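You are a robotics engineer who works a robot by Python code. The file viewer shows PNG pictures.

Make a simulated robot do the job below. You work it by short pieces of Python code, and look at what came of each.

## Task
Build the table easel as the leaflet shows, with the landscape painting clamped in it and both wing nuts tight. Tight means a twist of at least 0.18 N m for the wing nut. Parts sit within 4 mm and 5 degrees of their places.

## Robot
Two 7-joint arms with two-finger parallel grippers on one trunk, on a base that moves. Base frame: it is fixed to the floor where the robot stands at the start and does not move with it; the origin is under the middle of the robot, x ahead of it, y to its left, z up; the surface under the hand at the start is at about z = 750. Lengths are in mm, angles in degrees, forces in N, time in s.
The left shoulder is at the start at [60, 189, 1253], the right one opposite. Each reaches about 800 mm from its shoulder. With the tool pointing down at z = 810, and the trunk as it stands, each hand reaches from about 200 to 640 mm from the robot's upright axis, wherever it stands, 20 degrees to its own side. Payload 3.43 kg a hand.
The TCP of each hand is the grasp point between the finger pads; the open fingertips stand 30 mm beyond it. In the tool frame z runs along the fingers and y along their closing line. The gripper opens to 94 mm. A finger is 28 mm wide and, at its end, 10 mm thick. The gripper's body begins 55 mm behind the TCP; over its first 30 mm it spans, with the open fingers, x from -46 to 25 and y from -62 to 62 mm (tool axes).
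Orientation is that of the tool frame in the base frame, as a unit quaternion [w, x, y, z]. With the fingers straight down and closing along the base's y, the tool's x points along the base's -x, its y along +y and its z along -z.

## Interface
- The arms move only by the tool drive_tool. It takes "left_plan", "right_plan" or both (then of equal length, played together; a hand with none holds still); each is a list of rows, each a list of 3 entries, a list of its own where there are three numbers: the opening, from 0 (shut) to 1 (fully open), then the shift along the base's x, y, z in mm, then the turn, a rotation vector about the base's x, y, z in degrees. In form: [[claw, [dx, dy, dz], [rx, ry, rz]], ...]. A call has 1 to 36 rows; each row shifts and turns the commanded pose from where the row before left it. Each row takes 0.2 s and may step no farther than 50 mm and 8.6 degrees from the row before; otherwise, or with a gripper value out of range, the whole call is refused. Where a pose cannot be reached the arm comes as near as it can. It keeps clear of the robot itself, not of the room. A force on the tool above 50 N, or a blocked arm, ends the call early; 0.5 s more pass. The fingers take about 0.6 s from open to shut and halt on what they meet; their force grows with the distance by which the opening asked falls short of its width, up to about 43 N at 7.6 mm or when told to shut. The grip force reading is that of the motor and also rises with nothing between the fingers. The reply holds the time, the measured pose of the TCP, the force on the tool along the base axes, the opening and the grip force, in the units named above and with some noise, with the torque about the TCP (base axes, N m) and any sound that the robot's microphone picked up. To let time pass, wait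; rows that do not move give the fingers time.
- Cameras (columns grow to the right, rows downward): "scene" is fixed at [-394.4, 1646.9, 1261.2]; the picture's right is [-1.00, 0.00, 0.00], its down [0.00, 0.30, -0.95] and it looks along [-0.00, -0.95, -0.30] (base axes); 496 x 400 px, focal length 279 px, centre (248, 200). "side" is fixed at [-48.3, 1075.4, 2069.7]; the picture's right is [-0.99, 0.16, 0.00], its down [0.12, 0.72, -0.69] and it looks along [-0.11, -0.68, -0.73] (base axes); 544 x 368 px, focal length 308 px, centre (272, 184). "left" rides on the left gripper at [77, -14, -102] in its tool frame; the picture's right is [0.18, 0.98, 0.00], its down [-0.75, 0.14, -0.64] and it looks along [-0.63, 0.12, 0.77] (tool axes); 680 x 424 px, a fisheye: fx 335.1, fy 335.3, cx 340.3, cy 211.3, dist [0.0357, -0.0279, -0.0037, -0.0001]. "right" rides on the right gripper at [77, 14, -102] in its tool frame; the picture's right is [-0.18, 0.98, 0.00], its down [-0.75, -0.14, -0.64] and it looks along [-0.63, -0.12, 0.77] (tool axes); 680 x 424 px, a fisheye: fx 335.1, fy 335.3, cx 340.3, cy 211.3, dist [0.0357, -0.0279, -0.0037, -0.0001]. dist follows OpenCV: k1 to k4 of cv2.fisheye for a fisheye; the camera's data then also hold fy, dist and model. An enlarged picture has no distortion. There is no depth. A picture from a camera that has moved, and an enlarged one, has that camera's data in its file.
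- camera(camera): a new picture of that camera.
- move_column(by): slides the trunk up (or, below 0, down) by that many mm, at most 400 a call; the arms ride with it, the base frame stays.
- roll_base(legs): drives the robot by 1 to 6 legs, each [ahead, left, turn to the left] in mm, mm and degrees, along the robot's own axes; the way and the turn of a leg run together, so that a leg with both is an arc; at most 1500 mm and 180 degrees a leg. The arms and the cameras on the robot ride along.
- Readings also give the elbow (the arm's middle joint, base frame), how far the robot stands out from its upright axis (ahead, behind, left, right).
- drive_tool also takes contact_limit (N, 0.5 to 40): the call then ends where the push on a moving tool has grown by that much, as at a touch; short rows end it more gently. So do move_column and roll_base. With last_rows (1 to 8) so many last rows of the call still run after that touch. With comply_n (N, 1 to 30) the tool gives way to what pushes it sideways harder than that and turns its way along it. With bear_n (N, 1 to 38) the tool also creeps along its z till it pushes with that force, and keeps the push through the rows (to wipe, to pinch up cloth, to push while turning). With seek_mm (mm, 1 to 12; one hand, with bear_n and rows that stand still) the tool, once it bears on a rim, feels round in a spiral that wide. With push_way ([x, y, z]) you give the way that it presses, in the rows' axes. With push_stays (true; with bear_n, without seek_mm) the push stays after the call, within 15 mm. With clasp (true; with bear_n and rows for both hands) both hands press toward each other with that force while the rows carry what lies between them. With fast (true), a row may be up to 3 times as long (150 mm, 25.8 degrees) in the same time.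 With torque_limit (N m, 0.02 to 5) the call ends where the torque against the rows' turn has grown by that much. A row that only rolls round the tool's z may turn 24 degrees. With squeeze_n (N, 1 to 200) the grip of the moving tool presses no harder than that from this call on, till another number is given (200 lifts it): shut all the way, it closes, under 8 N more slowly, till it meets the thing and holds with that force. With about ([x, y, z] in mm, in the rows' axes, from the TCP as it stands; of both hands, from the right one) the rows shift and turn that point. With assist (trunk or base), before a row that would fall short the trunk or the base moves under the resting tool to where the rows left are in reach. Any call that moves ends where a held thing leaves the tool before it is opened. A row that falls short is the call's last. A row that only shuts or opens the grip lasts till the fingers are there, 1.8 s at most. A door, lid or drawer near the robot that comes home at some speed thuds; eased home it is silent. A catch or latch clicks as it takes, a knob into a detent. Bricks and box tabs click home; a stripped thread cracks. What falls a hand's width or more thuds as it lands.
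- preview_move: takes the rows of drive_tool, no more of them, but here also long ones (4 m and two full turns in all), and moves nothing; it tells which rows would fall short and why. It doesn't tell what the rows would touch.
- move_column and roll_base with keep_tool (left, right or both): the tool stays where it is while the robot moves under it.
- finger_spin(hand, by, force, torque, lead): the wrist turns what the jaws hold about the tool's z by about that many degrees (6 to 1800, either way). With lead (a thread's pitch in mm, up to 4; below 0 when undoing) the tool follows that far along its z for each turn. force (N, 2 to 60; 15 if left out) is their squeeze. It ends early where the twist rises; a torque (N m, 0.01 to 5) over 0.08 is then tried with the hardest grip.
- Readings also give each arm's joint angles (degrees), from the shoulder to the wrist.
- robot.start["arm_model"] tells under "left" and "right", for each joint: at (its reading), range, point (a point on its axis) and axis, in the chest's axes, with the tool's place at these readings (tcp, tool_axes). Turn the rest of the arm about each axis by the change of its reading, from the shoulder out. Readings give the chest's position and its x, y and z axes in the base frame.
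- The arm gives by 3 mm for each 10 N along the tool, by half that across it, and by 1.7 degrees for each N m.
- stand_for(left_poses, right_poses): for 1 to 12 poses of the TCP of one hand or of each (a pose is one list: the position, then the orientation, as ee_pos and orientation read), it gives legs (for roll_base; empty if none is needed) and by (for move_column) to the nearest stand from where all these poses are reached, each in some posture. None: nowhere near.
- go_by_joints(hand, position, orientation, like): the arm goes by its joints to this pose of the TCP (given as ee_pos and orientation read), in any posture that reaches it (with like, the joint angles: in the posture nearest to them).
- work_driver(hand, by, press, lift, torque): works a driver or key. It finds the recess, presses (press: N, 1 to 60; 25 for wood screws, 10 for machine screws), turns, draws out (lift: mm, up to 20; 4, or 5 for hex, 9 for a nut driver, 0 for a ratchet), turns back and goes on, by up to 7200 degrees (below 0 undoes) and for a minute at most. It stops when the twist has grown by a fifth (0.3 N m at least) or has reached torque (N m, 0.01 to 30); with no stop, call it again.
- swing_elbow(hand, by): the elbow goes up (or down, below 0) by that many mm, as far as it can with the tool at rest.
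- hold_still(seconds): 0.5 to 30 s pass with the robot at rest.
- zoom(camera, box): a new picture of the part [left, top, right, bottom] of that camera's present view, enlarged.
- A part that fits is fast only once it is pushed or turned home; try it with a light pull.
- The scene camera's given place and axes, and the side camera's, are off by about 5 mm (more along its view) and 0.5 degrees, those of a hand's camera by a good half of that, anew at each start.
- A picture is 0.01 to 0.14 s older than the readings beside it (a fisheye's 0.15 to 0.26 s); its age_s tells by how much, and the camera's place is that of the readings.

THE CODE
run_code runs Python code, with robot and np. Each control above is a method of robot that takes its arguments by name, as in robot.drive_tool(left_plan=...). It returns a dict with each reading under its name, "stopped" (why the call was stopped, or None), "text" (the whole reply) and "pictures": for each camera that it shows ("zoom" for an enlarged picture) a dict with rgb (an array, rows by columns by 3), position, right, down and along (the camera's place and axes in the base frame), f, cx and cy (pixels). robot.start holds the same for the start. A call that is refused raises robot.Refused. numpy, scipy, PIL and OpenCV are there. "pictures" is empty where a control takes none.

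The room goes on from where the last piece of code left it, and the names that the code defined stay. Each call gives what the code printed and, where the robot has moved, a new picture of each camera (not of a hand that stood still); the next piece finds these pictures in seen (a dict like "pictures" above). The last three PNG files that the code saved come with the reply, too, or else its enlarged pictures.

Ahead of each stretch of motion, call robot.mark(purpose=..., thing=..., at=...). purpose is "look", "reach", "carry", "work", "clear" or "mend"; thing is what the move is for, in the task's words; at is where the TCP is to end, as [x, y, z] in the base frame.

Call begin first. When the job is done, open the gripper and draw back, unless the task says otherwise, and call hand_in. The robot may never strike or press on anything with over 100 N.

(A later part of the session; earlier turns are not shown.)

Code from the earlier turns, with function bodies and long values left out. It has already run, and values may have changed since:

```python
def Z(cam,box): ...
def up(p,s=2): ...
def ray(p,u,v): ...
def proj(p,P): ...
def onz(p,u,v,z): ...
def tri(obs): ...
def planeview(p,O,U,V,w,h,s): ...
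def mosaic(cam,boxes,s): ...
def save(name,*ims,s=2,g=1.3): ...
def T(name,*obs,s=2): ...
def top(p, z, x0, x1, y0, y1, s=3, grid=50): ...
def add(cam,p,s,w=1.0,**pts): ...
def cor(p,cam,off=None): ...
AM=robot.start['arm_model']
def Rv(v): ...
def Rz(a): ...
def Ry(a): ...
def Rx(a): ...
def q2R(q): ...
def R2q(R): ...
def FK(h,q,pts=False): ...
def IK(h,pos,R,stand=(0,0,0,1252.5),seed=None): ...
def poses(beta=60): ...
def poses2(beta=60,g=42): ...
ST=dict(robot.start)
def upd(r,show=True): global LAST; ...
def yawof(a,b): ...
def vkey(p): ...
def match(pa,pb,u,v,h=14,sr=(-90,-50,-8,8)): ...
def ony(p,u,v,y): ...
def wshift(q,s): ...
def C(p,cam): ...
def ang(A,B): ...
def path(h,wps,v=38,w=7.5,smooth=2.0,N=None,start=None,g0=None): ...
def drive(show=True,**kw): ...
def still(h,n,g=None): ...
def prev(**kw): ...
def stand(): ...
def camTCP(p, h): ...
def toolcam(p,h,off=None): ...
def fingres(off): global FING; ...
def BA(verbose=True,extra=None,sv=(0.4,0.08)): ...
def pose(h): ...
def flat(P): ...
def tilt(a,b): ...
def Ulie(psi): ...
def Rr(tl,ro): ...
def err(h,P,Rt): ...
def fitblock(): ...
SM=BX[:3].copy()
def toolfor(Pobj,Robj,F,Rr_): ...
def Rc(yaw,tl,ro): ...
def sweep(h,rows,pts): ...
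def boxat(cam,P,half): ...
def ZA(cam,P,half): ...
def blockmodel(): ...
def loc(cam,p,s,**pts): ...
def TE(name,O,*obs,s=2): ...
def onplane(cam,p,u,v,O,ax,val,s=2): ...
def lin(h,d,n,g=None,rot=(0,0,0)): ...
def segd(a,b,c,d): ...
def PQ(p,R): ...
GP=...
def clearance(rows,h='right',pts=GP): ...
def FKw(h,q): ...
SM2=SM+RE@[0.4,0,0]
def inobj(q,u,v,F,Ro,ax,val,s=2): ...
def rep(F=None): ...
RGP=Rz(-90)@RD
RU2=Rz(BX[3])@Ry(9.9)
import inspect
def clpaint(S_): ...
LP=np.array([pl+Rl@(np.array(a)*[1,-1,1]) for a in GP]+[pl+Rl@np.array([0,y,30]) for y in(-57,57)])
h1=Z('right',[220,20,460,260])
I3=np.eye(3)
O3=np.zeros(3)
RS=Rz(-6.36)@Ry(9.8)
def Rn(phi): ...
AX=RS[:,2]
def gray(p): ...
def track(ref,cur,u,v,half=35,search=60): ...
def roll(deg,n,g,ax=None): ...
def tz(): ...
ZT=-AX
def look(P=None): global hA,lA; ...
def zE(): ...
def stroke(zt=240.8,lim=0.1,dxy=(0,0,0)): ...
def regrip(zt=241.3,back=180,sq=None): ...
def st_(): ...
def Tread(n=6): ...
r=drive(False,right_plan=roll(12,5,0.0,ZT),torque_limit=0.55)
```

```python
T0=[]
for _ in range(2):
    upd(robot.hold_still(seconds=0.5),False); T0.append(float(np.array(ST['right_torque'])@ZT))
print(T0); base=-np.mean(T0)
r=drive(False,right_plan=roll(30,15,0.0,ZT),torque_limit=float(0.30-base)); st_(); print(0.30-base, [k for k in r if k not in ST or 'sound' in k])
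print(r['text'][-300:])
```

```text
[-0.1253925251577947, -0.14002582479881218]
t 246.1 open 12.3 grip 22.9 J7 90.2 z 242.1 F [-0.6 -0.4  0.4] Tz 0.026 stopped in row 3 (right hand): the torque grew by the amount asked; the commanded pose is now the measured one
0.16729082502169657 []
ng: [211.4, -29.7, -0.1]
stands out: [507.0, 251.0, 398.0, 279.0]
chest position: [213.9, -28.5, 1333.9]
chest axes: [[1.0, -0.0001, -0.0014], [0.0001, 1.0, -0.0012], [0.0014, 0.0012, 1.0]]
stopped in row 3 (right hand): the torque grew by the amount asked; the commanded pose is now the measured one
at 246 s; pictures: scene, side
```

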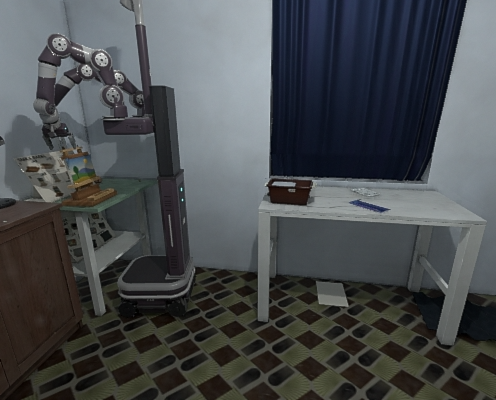

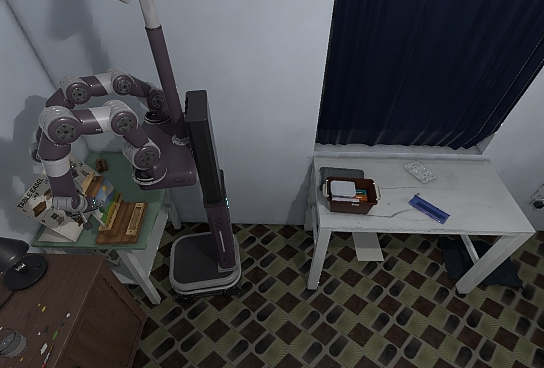

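```python
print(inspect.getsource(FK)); print(ST['right_elbow'],ST['right_joint angles'],ST['chest position'])
print({k:(np.round(v,1).tolist() if k!='x' else v) for k,v in AM['right'].items()})
c=cor(h1,'right')
w=Z('right',[0,60,340,400]); save('a.png',w); s_=Z('side',[0,0,200,200]); save('b.png',s_)
```

```text
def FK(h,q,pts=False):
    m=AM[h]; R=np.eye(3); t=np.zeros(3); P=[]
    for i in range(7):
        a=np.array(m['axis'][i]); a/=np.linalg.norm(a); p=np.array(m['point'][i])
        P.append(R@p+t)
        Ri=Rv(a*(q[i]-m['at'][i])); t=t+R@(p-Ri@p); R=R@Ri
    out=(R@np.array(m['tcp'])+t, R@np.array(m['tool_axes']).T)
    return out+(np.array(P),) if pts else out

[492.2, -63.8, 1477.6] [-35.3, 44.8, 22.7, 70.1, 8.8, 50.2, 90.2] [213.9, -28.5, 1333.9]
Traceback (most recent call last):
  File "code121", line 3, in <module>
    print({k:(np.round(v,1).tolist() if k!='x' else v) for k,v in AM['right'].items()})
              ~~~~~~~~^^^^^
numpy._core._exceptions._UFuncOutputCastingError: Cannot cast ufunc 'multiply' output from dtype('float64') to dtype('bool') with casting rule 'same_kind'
at 246 s; pictures: none, as the robot has not moved
```

```python
ch=np.array([215.1,-30.7,1308.6])
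print('nut1 posture',(FK('right',[41.4,83.5,19.5,96.4,-0.2,-19.6,51.5],True)[2]+ch).round())
print('now',(FK('right',ST['right_joint angles'],True)[2]+np.array(ST['chest position'])).round())
N2=np.array([429.4,-458.7,750.]); Rg2=Rz(4.1)@RGP
for seed in ([41.4,83.5,19.5,96.4,-0.2,-19.6,51.5],[38.5,55.2,82.3,62.9,-1.1,-20.4,60.1]):
    qq,e=IK('right',N2+[0,0,33],Rg2,(215.1,-30.7,0,1308.6),np.array(seed)); print(qq.round(),e,(FK('right',qq,True)[2]+ch).round().tolist())
w=Z('right',[0,60,340,400]); save('a.png',w); s_=Z('side',[0,0,200,200]); save('b.png',s_)
```

```text
nut1 posture [[ 273. -219. 1209.]
 [ 273. -218. 1309.]
 [ 391. -323. 1327.]
 [ 502. -420. 1258.]
 [ 505. -423. 1165.]
 [ 459. -382.  991.]
 [ 460. -383.  921.]]
now [[ 272. -216. 1234.]
 [ 272. -216. 1335.]
 [ 363. -152. 1447.]
 [ 494.  -59. 1476.]
 [ 562.  -11. 1436.]
 [ 664.   61. 1300.]
 [ 652.   62. 1231.]]
[ 57.  81.  23.  86.   0. -11.  29.] 1.2630427503375854e-05 [[273.0, -219.0, 1209.0], [273.0, -218.0, 1309.0], [359.0, -350.0, 1333.0], [438.0, -472.0, 1260.0], [448.0, -487.0, 1169.0], [429.0, -459.0, 988.0], [429.0, -459.0, 918.0]]
[ 57.  64.  62.  54. -18.   0.  47.] 0.0003032400185618713 [[273.0, -219.0, 1209.0], [273.0, -218.0, 1309.0], [351.0, -338.0, 1379.0], [410.0, -429.0, 1258.0], [429.0, -458.0, 1172.0], [429.0, -459.0, 988.0], [429.0, -459.0, 918.0]]
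at 246 s; pictures: a.png, b.png
```

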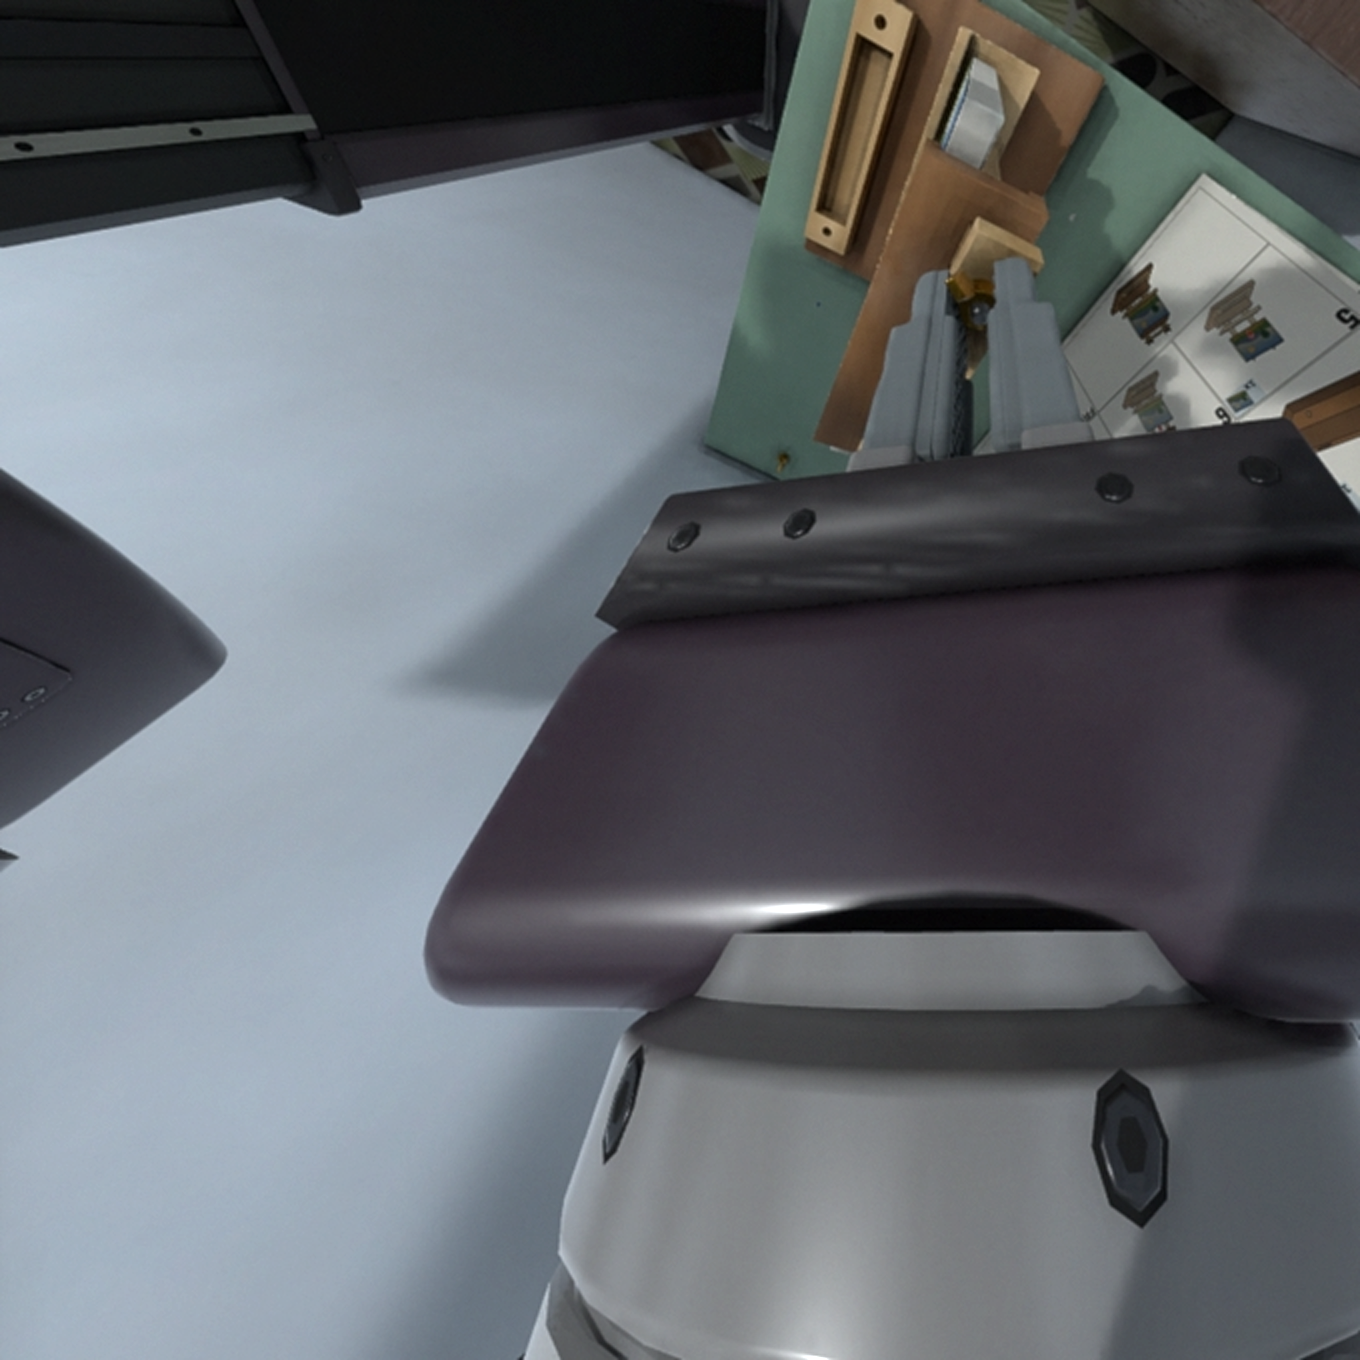

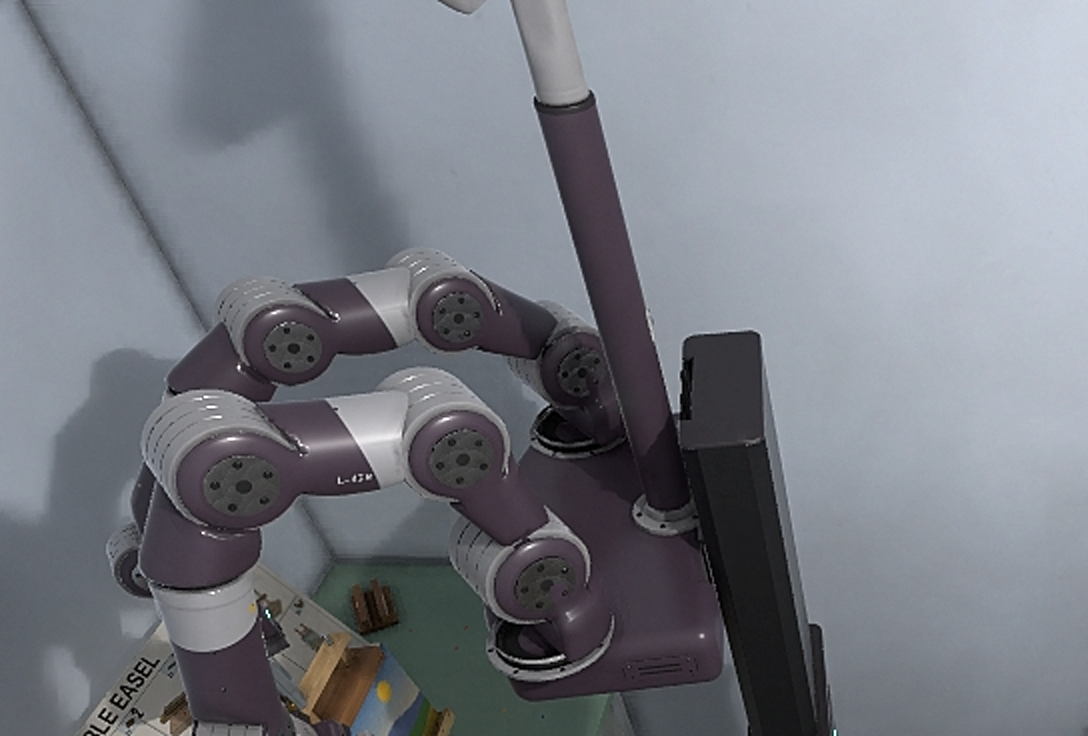

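```python
c=cor(w,'right')
for n,(u,v,z) in dict(fl1=(650,143,0),fl2=(758,204,0),tc=(703,443,750),te=(770,478,750),tf=(810,5,750),nut=(783,460,758)).items(): print(n,np.round(onz(c,u/2,v/2,z)))
sc=Z('scene',[100,200,360,400]); save('a.png',sc)
c=C(s_,'side')
for n,(u,v,z) in dict(corner=(333,561,750),e2=(520,567,750)).items(): print(n,np.round(onz(c,u/2,v/2,z)))
l=Z('left',[150,100,330,280]); save('b.png',l)
```

```text
fl1 [-328. -389.    0.]
fl2 [ -31. -440.    0.]
tc [ 304. -492.  750.]
te [ 413. -521.  750.]
tf [414.  97. 750.]
nut [ 434. -456.  758.]
corner [ 855. -606.  750.]
e2 [ 530. -538.  750.]
at 246 s; pictures: a.png, b.png
```

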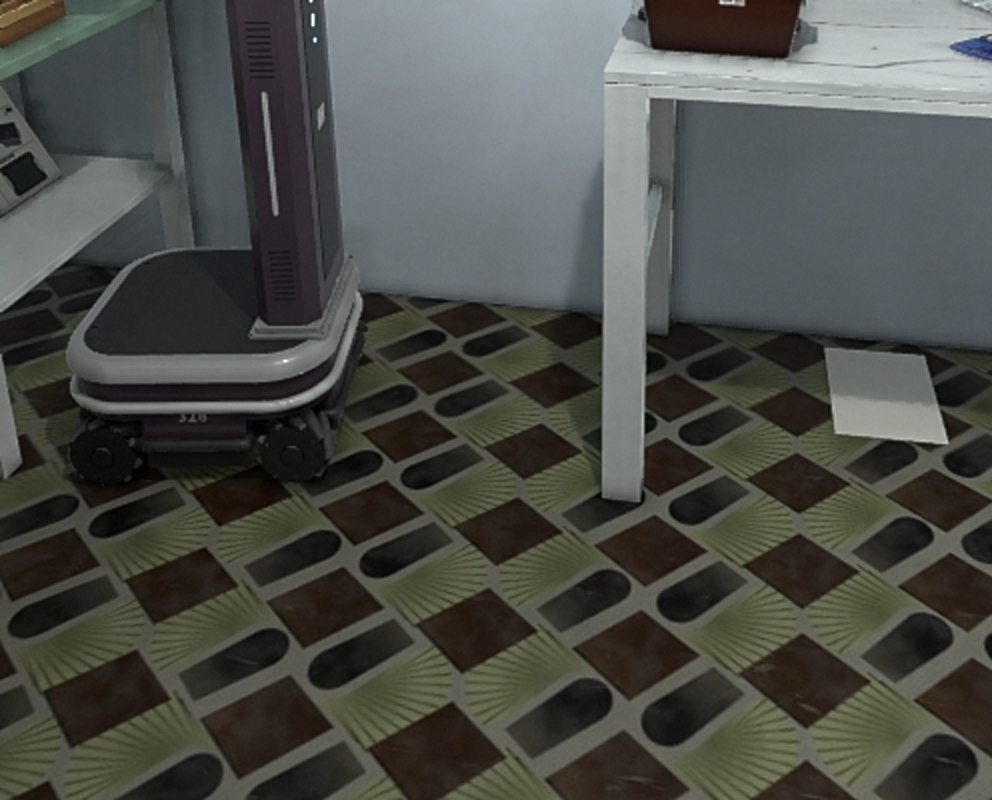

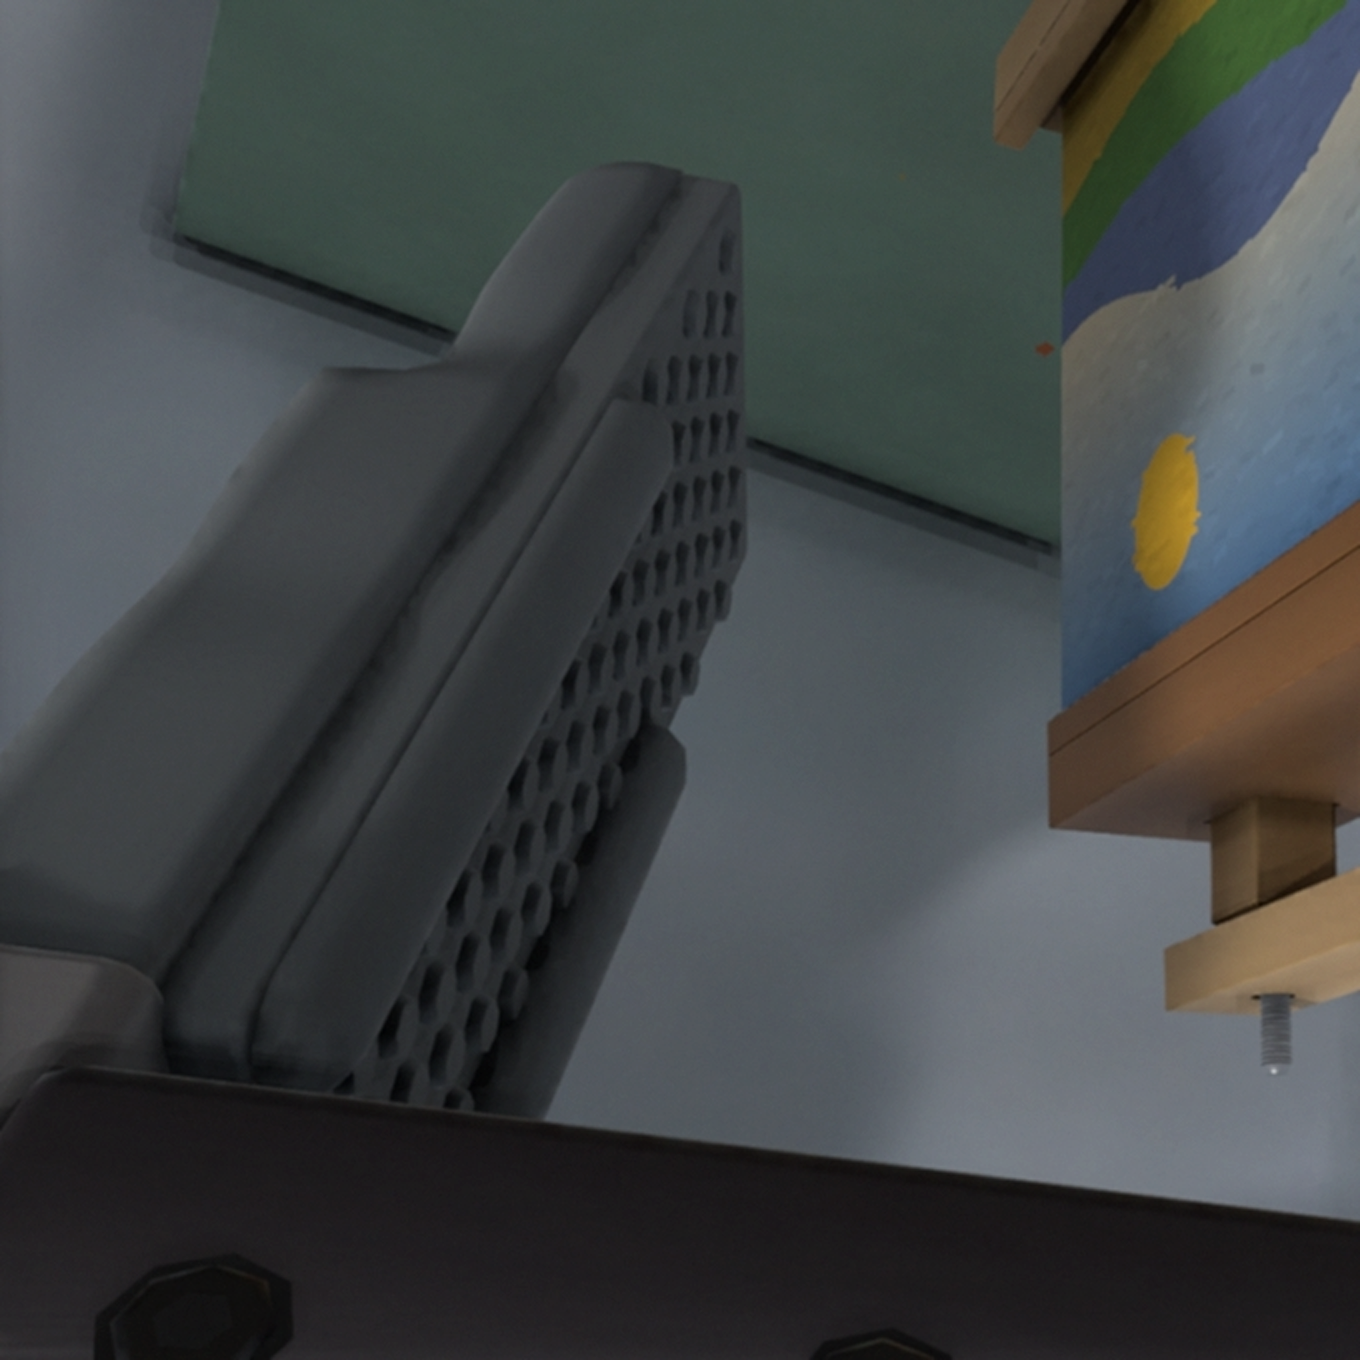

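```python
c=C(l,'left')
E=[np.array(onz(c,u/2,v/2,750)) for u,v in((177,233),(452,332),(750,438),(1058,545))]; print(np.round(E))
nW=np.array([np.sin(np.radians(10.5)),np.cos(np.radians(10.5)),0])  # away from wall
print('table edge',[round(float((e-N2)@nW),1) for e in E])
c=C(sc,'scene')
Fl=[np.array(onz(c,u/2,v/2,0)) for u,v in((70,264),(370,291),(598,314),(680,322),(985,351))]; print(np.round(Fl)); print('floor line',[round(float((e-N2)@nW),1) for e in Fl])
c=cor(w,'right'); print('right cam floor',[round(float((np.array(onz(c,u/2,v/2,0))-N2)@nW),1) for u,v in((650,143),(758,204))])
print(ST['stands out'])
for tilt in(0,8,12):
  for zc in(1309,1334):
    Rt=Rv(np.cross([0,0,1],nW)*tilt)@Rz(-6)@RGP; pt=N2+[0,0,4]-Rt[:,2]*30
    for seed in ([41.4,83.5,19.5,96.4,-0.2,-19.6,51.5],[38.5,55.2,82.3,62.9,-1.1,-20.4,60.1]):
        qq,e=IK('right',pt,Rt,(214,-29.7,0,zc),np.array(seed)); P=FK('right',qq,True)[2]+[214,-29.7,zc]
        print(tilt,zc,qq.round(),round(e,1),((P-N2)@nW).round()[2:])
```

```text
[[ 301. -496.  750.]
 [ 394. -515.  750.]
 [ 508. -537.  750.]
 [ 643. -561.  750.]]
table edge [-59.6, -61.4, -62.4, -61.2]
[[  762.  -593.     0.]
 [   35.  -462.     0.]
 [ -471.  -361.     0.]
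 [ -643.  -327.     0.]
 [-1246.  -214.     0.]]
floor line [-71.0, -74.7, -67.7, -66.3, -64.3]
right cam floor [-69.1, -65.7]
[507.0, 251.0, 398.0, 279.0]
0 1309 [ 57.  81.  23.  86.   0. -10.  39.] 0.0 [ 95. -10. -24.   0.   0.]
0 1309 [ 57.  64.  61.  55. -13.   0.  52.] 0.0 [105.  26.   0.   0.   0.]
0 1334 [57. 86. 22. 81.  0. -9. 39.] 0.0 [ 94.  -7. -22.   0.   0.]
0 1334 [ 57.  71.  58.  51. -11.   0.  50.] 0.0 [100.  26.   1.   0.   0.]
8 1309 [ 52.  81.  25.  89.  17. -21.  28.] 0.0 [104.  10.   2.  33.  23.]
8 1309 [ 52.  67.  54.  66.  26. -14.  18.] 0.0 [111.  34.  18.  33.  23.]
8 1334 [ 52.  86.  24.  84.  18. -20.  27.] 0.0 [103.  12.   4.  33.  23.]
8 1334 [ 52.  73.  53.  60.  28. -13.  17.] 0.0 [108.  36.  19.  33.  23.]
12 1309 [ 49.  82.  26.  89.  22. -26.  26.] 0.0 [110.  21.  16.  49.  34.]
12 1309 [ 49.  68.  53.  68.  30. -19.  18.] 0.0 [116.  43.  30.  49.  34.]
12 1334 [ 49.  87.  25.  84.  23. -25.  25.] 0.0 [109.  24.  18.  49.  34.]
12 1334 [ 49.  74.  53.  61.  31. -18.  16.] 0.0 [113.  46.  33.  49.  34.]
at 246 s; pictures: none, as the robot has not moved
```

```python
TILT=12
RN2=Rz(4.1); Rg2=RN2@Rx(-TILT)@RGP; print(Rg2.round(2))
pg2=N2+[0,0,3.9]-Rg2[:,2]*30
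ph2=pg2+RN2@np.array([0,42,42])
print(pg2,ph2)
p,R=pose('right')
wps=[(p+AX*15,None,0.4,15),(p+AX*55,None,0.4,30),(p+RS@np.array([-35,-170,60]),Rn(15),0.4,42),(np.array([480,-290,1000]),Rz(2)@Rx(-8)@RGP,0.36,42),(ph2+[8,30,45],Rg2,0.33,40),(ph2,Rg2,0.33,22)]
rows=path('right',wps,smooth=2.0,g0=0.4)
print(len(rows),clearance(rows)); t=robot.preview_move(right_plan=rows)['text']; print(t)
S_=sweep('right',rows,GP).reshape(len(rows),-1,3); print(clpaint(S_)); print([round(np.linalg.norm(s[:,None]-LP[None],axis=2).min()) for s in S_])
pp,RR=p.copy(),R.copy(); qq=np.array([-35,60,10,90,8,50,90.]); out=[]
for g,dp,dr in rows:
    pp=pp+dp; RR=Rv(dr)@RR
    sd=qq.copy(); sd[2]=min(sd[2],15)
    qq,e=IK('right',pp,RR,(214,-29.7,0,1320),sd); P=FK('right',qq,True)[2]+[214,-29.7,1320]; out.append(int(((P-N2)@nW)[3:].min()+70))
print(out,qq.round())
```

```text
[[-0.1  1.   0. ]
 [ 1.   0.1 -0.2]
 [-0.2 -0.  -1. ]]
[ 429.  -452.5  783.2] [ 426.  -410.6  825.2]
22 [29, 30, 42, 46, 52, 50, 46, 50, 69, 99, 93, 99, 119, 146, 169, 189, 210, 225, 228, 233, 237, 239]
right hand would fall short: row 16, 17, 18, 20 (row 16: joint 3, 7 at its end (1 is at the shoulder); short by 11.0 mm and 1.0 degrees; another posture of the arm reaches the last pose; with assist the robot looks for a place from which the rows are in reach)
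[56, 70, 92, 106, 110, 111, 110, 99, 84, 82, 99, 117, 111, 118, 133, 152, 172, 191, 207, 218, 226, 229]
[58, 62, 76, 99, 129, 163, 199, 227, 243, 261, 276, 296, 319, 340, 362, 384, 409, 435, 457, 475, 487, 492]
[475, 472, 464, 449, 428, 406, 384, 368, 357, 347, 335, 318, 297, 270, 246, 225, 196, 168, 145, 128, 117, 113] [ 45.  72.  36.  96.  14. -34.  28.]
at 246 s; pictures: scene, side
```

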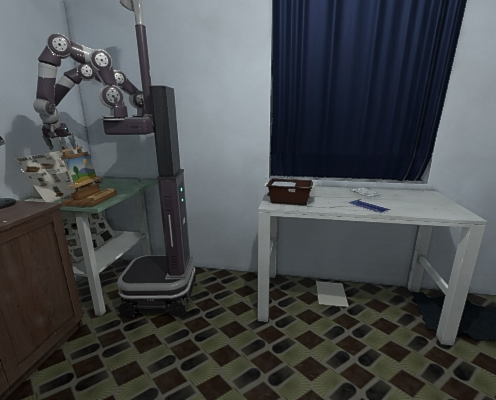

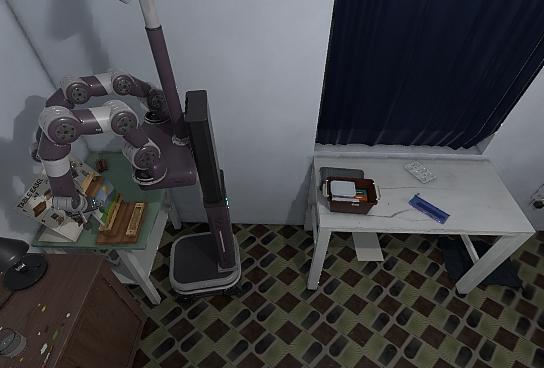

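```python
def mk(a,b,c_):
    wps=[(p+AX*15,None,0.4,15),(p+AX*55,None,0.4,30),(p+RS@np.array([-35,-170,60]),Rn(15),0.4,42),(np.array(a),Rz(4)@RGP,0.36,42),(np.array(b),Rz(4.1)@Rx(-c_)@RGP,0.33,40),(ph2,Rg2,0.33,22)]
    return path('right',wps,smooth=2.0,g0=0.4)
for a,b,c_ in (([480,-290,1000],[430,-345,890],0),([470,-290,980],[425,-330,900],0),([470,-290,980],[425,-360,860],2)):
    rows=mk(a,b,c_); print(len(rows),min(clearance(rows)[6:]),robot.preview_move(right_plan=rows)['text'])
```

```text
23 47 every row is in reach
23 46 every row is in reach
22 46 right hand would fall short: row 16, 17, 18 (row 16: joint 3, 7 at its end (1 is at the shoulder); short by 10.0 mm and 0.0 degrees; another posture of the arm reaches the last pose; with assist the robot looks for a place from which the rows are in reach)
at 246 s; pictures: scene, side
```

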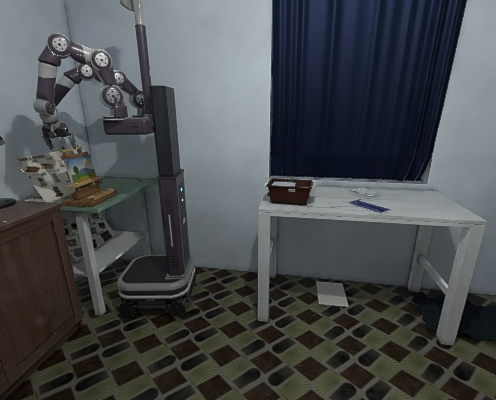

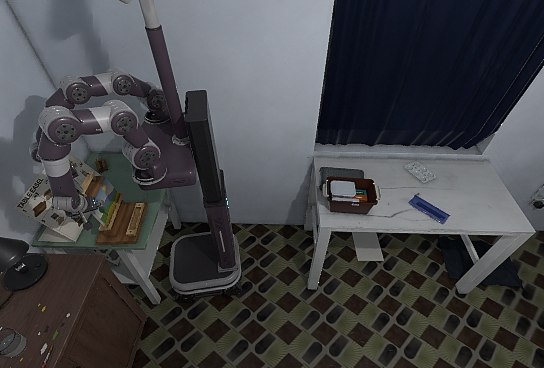

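```python
rows=mk([480,-290,1000],[430,-345,890],0)
pp,RR=p.copy(),R.copy(); qq=np.array([-35,60,10,90,8,50,90.]); out=[]
for g,dp,dr in rows:
    pp=pp+dp; RR=Rv(dr)@RR
    sd=qq.copy(); sd[2]=min(sd[2],0)
    qq,e=IK('right',pp,RR,(214,-29.7,0,1320),sd); P=FK('right',qq,True)[2]+[214,-29.7,1320]; out.append(int(((P-N2)@nW)[3:].min()+70))
print(out); assert min(out)>95
robot.mark(purpose='clear',thing='wing nut',at=[float(a) for a in p+AX*55])
r=drive(False,right_plan=[[0.4,[0,0,0],[0,0,0]]]); print(ST['right_opening'])
robot.mark(purpose='reach',thing='wing nut',at=[float(a) for a in pg2])
r=drive(right_plan=rows); print(ST['stands out'],ST['right_elbow'])
err('right',ph2,Rg2)
h1=Z('right',[220,60,460,300]); l4=ZA('left',SM2+RU2@np.array([0,0,235]),80)
save('a.png',h1); save('b.png',l4)
```

```text
[475, 472, 464, 449, 428, 406, 384, 367, 354, 341, 326, 307, 283, 252, 223, 196, 168, 146, 134, 124, 117, 111, 109]
37.1
time: 252.2
left_ee_pos: [536.3, 208.5, 1111.1]
left_orientation: [0.218, 0.591, 0.758, -0.171]
left_contact_force: [0.3, -0.5, -0.4]
left_torque: [0.0, -0.02, 0.0]
left_opening: 93.8
left_grasp_force: 0.0
left_joint angles: [33.4, 9.5, 51.0, 104.9, 52.5, 39.3, -157.8]
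right_ee_pos: [426.4, -410.2, 824.6]
right_orientation: [0.077, 0.678, 0.728, -0.071]
right_contact_force: [0.3, -0.2, 0.2]
right_torque: [0.01, -0.01, -0.01]
right_opening: 31.0
right_grasp_force: 0.0
right_joint angles: [44.7, 62.5, 59.0, 75.8, 17.1, -27.7, 25.3]
right joints allow a turn about the tool's z of: [160.0, -200.0]
robot x, y, heading: [211.4, -29.7, -0.1]
chest position: [213.4, -32.0, 1333.3]
[387.0, 251.0, 396.0, 443.0] [457.0, -402.4, 1295.6]
err [0.7 0.8 1.2] [0.05, -0.04, -0.04]
at 252 s; pictures: scene, right, side, a.png, b.png
```

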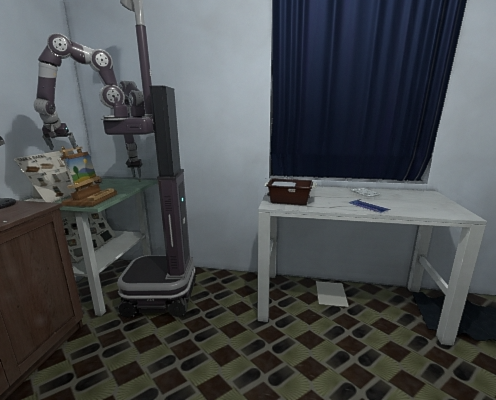

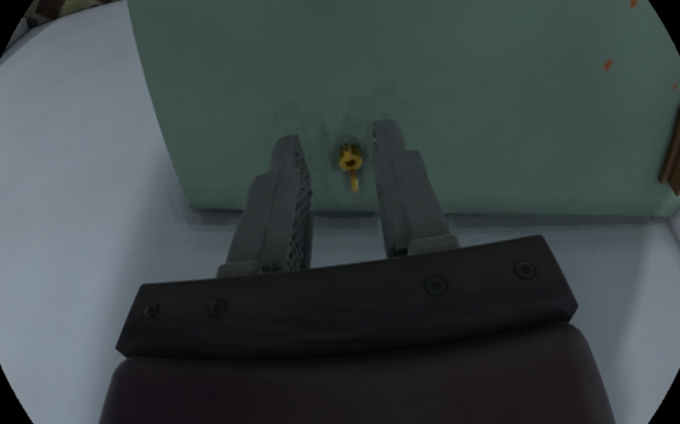

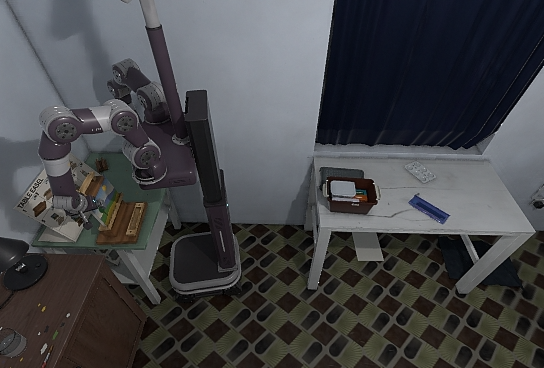

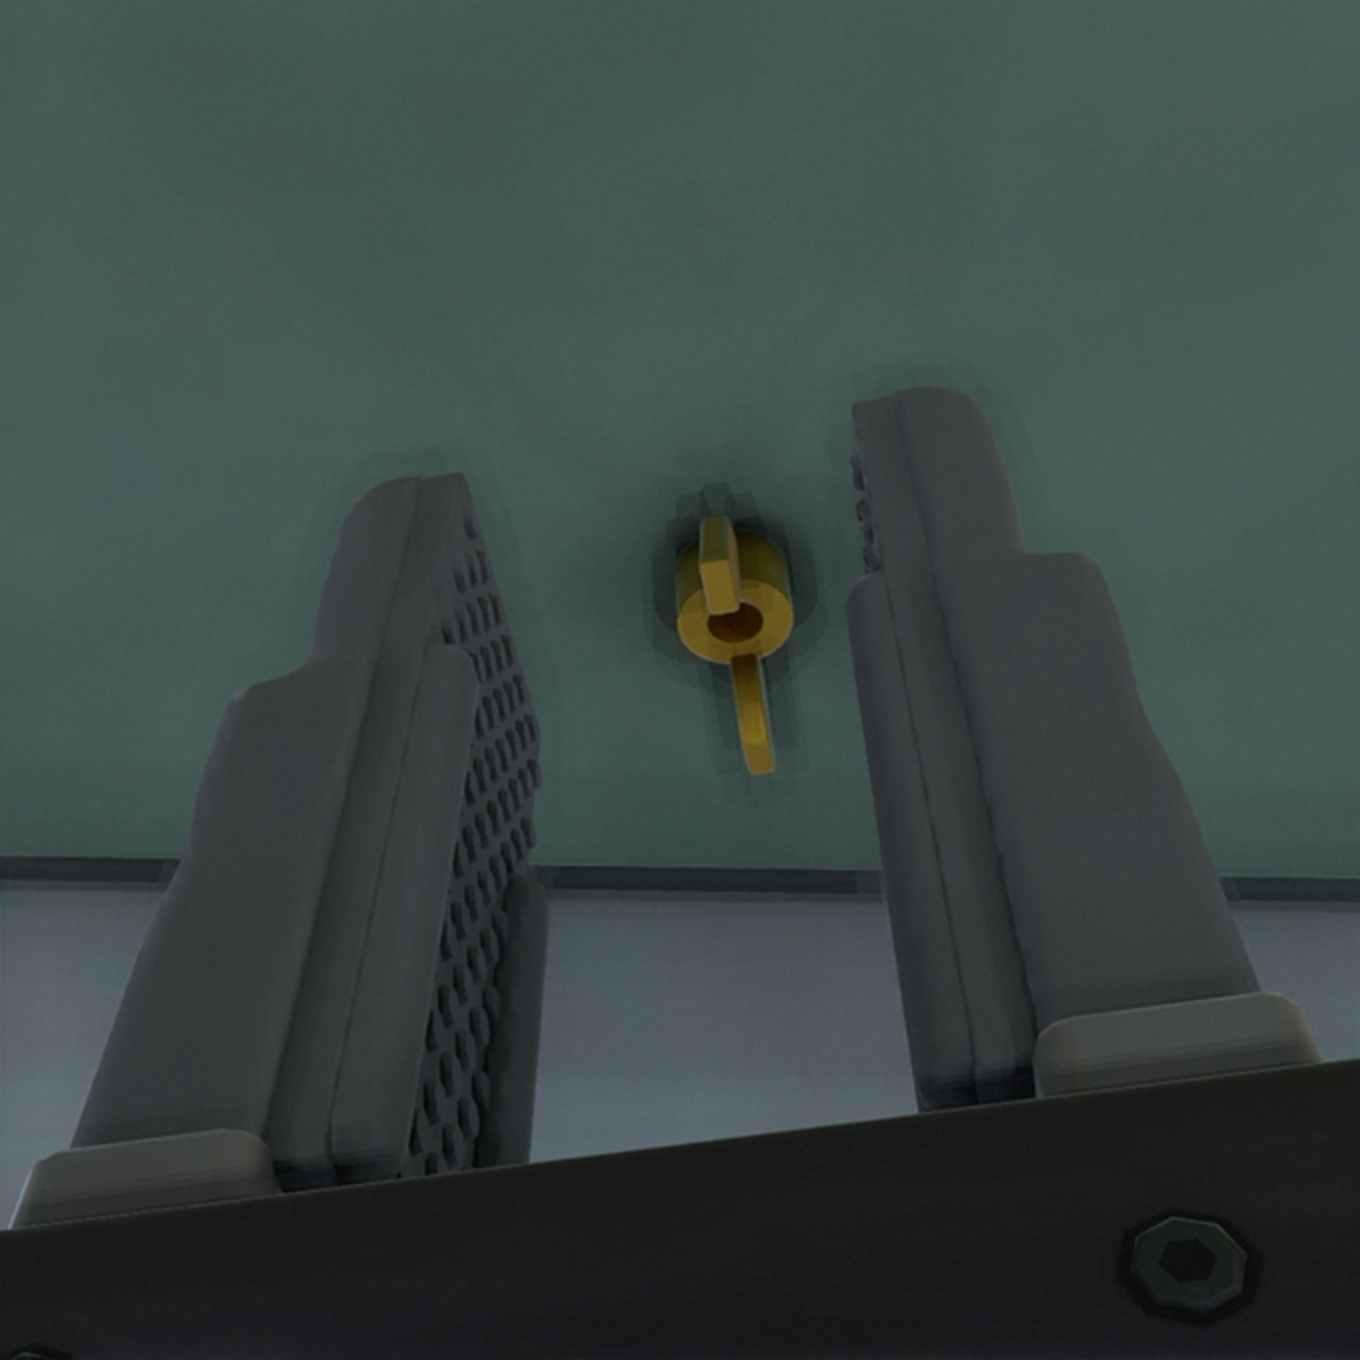

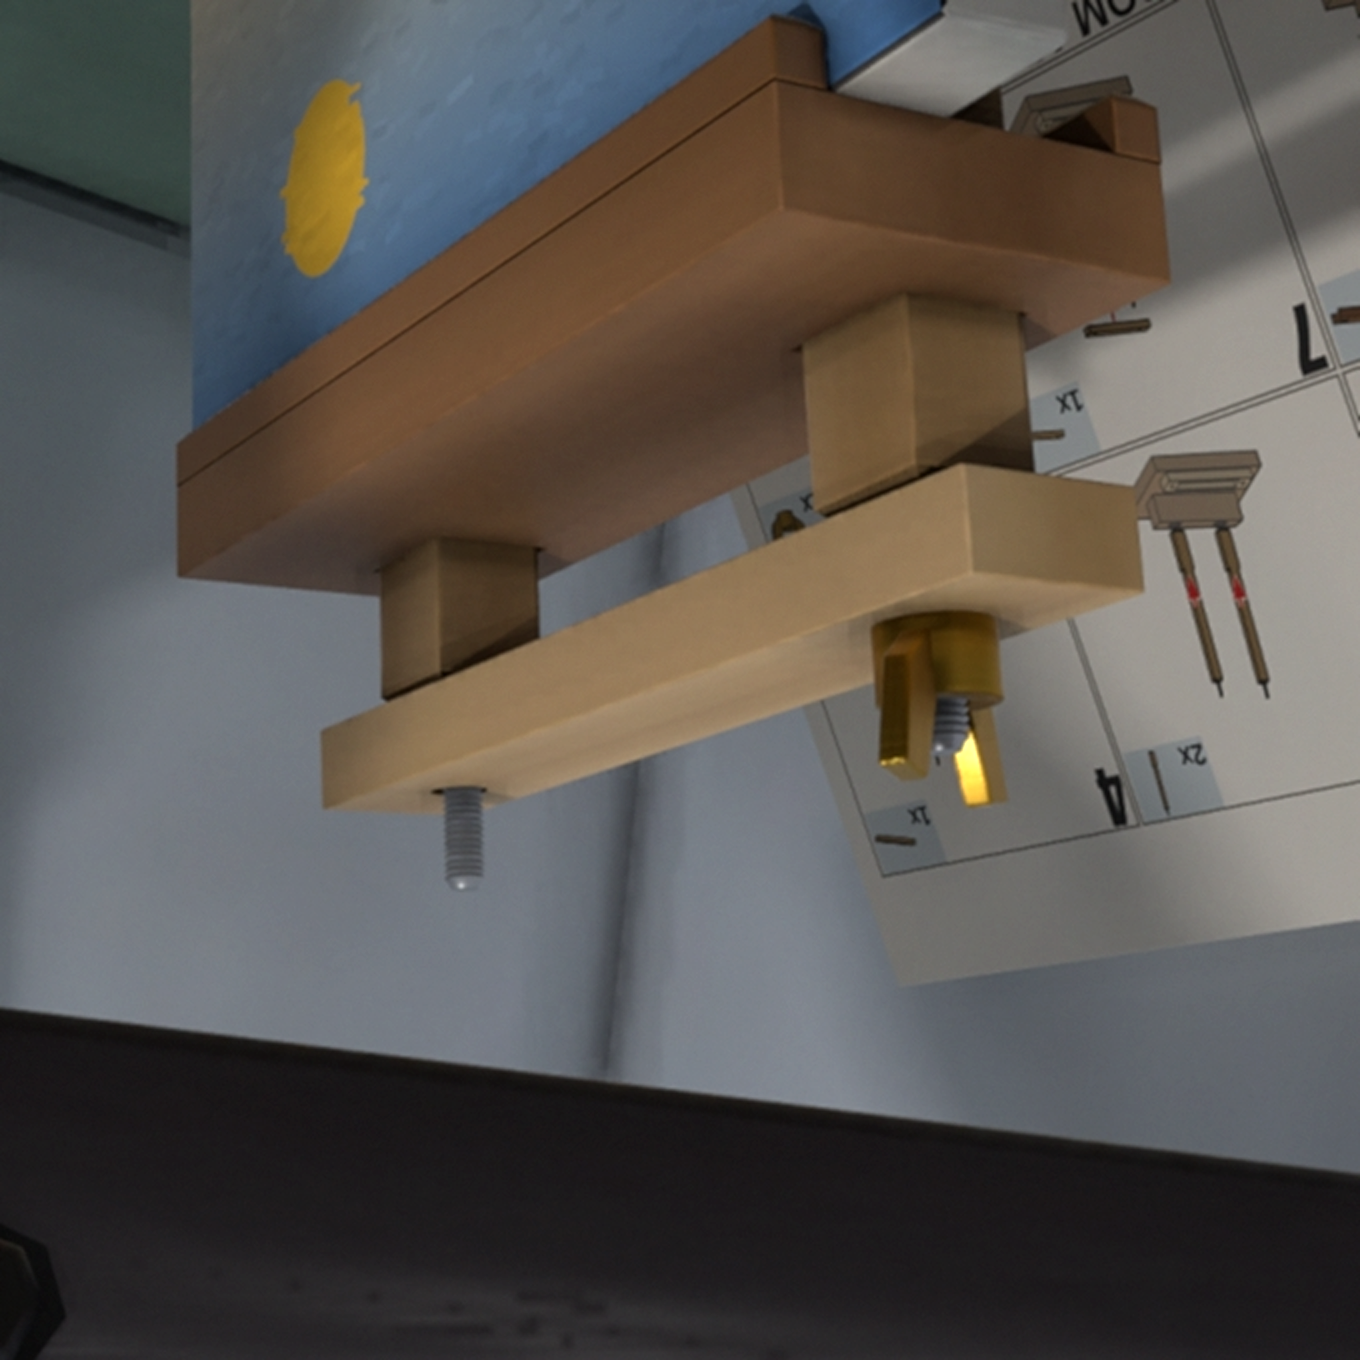

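```python
c=cor(h1,'right')
a=np.array(onz(c,735/2,622/2,758)); print(a,'dia',np.linalg.norm(np.array(onz(c,677/2,624/2,758))-onz(c,793/2,618/2,758)))
f_=np.array(onz(c,763/2,772/2,767)); n_=np.array(onz(c,714/2,563/2,767)); print(f_,n_,np.degrees(np.arctan2(-(n_-f_)[0],(n_-f_)[1])))
print('R tip',onplane('left',l4,464,884,SM,1,-54.5).round(1),'R hole',onplane('left',l4,461,792,SM,1,-54.5).round(1),'L tip',onplane('left',l4,948,748,SM,1,55.5).round(1))
N2=np.array([a[0],a[1],750.]); pg2=N2+[0,0,4.2]-Rg2[:,2]*30
rows=path('right',[(pg2+RN2@np.array([0,6,8]),Rg2,0.3,16),(pg2,Rg2,0.3,6)],smooth=1.5)
t=robot.preview_move(right_plan=rows)['text']; print(t,pg2); assert 'every row' in t
r=drive(right_plan=rows); print(ST['stands out'],ST['right_elbow'])
p,R=err('right',pg2,Rg2)
h2=Z('right',[270,90,410,230]); save('a.png',h2)
```

```text
[ 429. -458.  758.] dia 13.79749142458344
[ 430.5 -475.1  767. ] [ 427.6 -440.5  767. ] 4.8014429080681325
R tip [ -1.1 -54.5 253.3] R hole [ -1.2 -54.5 240.3] L tip [  3.6  55.5 253.8]
every row is in reach [ 428.6 -451.8  783.5]
time: 253.9
left_ee_pos: [536.3, 208.3, 1111.1]
left_orientation: [0.218, 0.591, 0.758, -0.171]
left_contact_force: [-0.8, 0.0, -0.2]
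left_torque: [-0.01, 0.01, -0.03]
left_opening: 93.8
left_grasp_force: 0.1
left_joint angles: [33.4, 9.5, 51.0, 104.9, 52.6, 39.3, -157.8]
right_ee_pos: [431.3, -450.1, 783.1]
right_orientation: [0.076, 0.677, 0.728, -0.072]
right_contact_force: [-0.2, -0.8, -0.8]
right_torque: [0.0, 0.01, 0.01]
right_opening: 28.9
right_grasp_force: 0.1
right_joint angles: [50.7, 73.8, 51.7, 65.6, 18.6, -22.0, 17.2]
right joints allow a turn about the tool's z of: [210.0, -190.0]
robot x, y, heading: [211.4, -29.7, -0.1]
chest position: [213.4, -32.2, 1333.4]
[387.0, 251.0, 396.0, 465.0] [437.1, -421.0, 1258.0]
err [-2.5 -0.9  0.5] [-0.1, -0.24, 0.1]
at 254 s; pictures: scene, right, side, a.png
```

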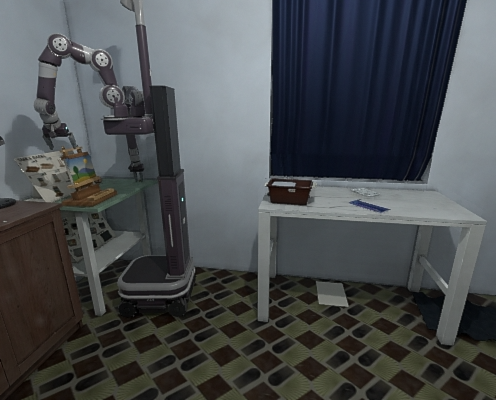

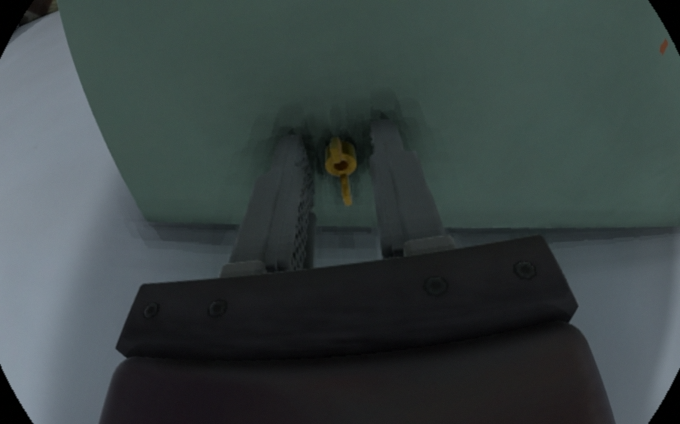

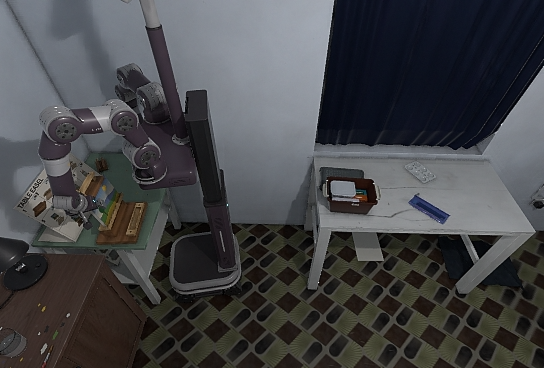

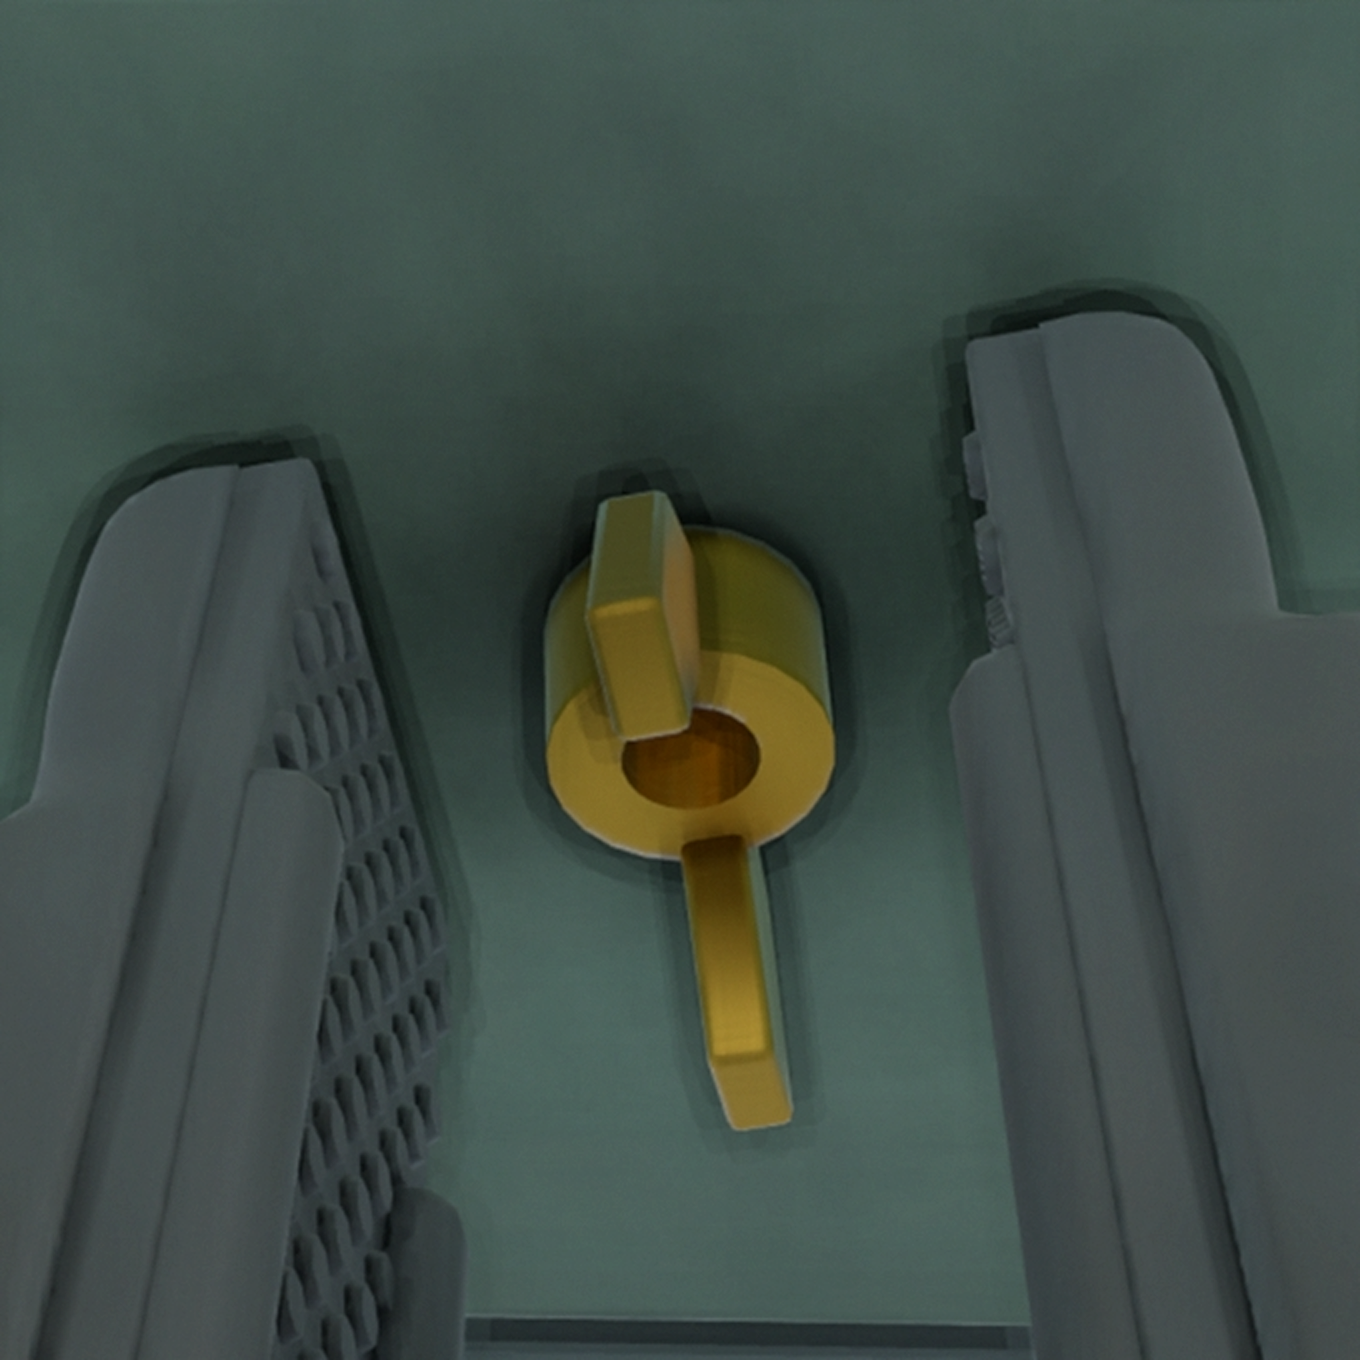

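```python
q=toolcam(h2,'right')
for z in(25,26,27,28):
    print(z,'hole',inobj(q,691,756,O3,I3,2,z).round(2),'dia',np.linalg.norm(inobj(q,546,760,O3,I3,2,z)-inobj(q,835,750,O3,I3,2,z)).round(2))
c=cor(h2,'right'); p,R=pose('right'); a=np.array(onz(c,691/2,756/2,758)); print(a,R.T@(a-p), 'low corner z',(p+R@[13.7,0,30])[2])
```

```text
25 hole [-2.1 -0.4 25. ] dia 13.67
26 hole [-2.8 -0.5 26. ] dia 13.78
27 hole [-3.4 -0.6 27. ] dia 13.89
28 hole [-4.  -0.7 28. ] dia 14.0
[ 431.  -459.2  758. ] [-2.9 -0.5 26.2] low corner z 750.8627471857308
at 254 s; pictures: none, as the robot has not moved
```

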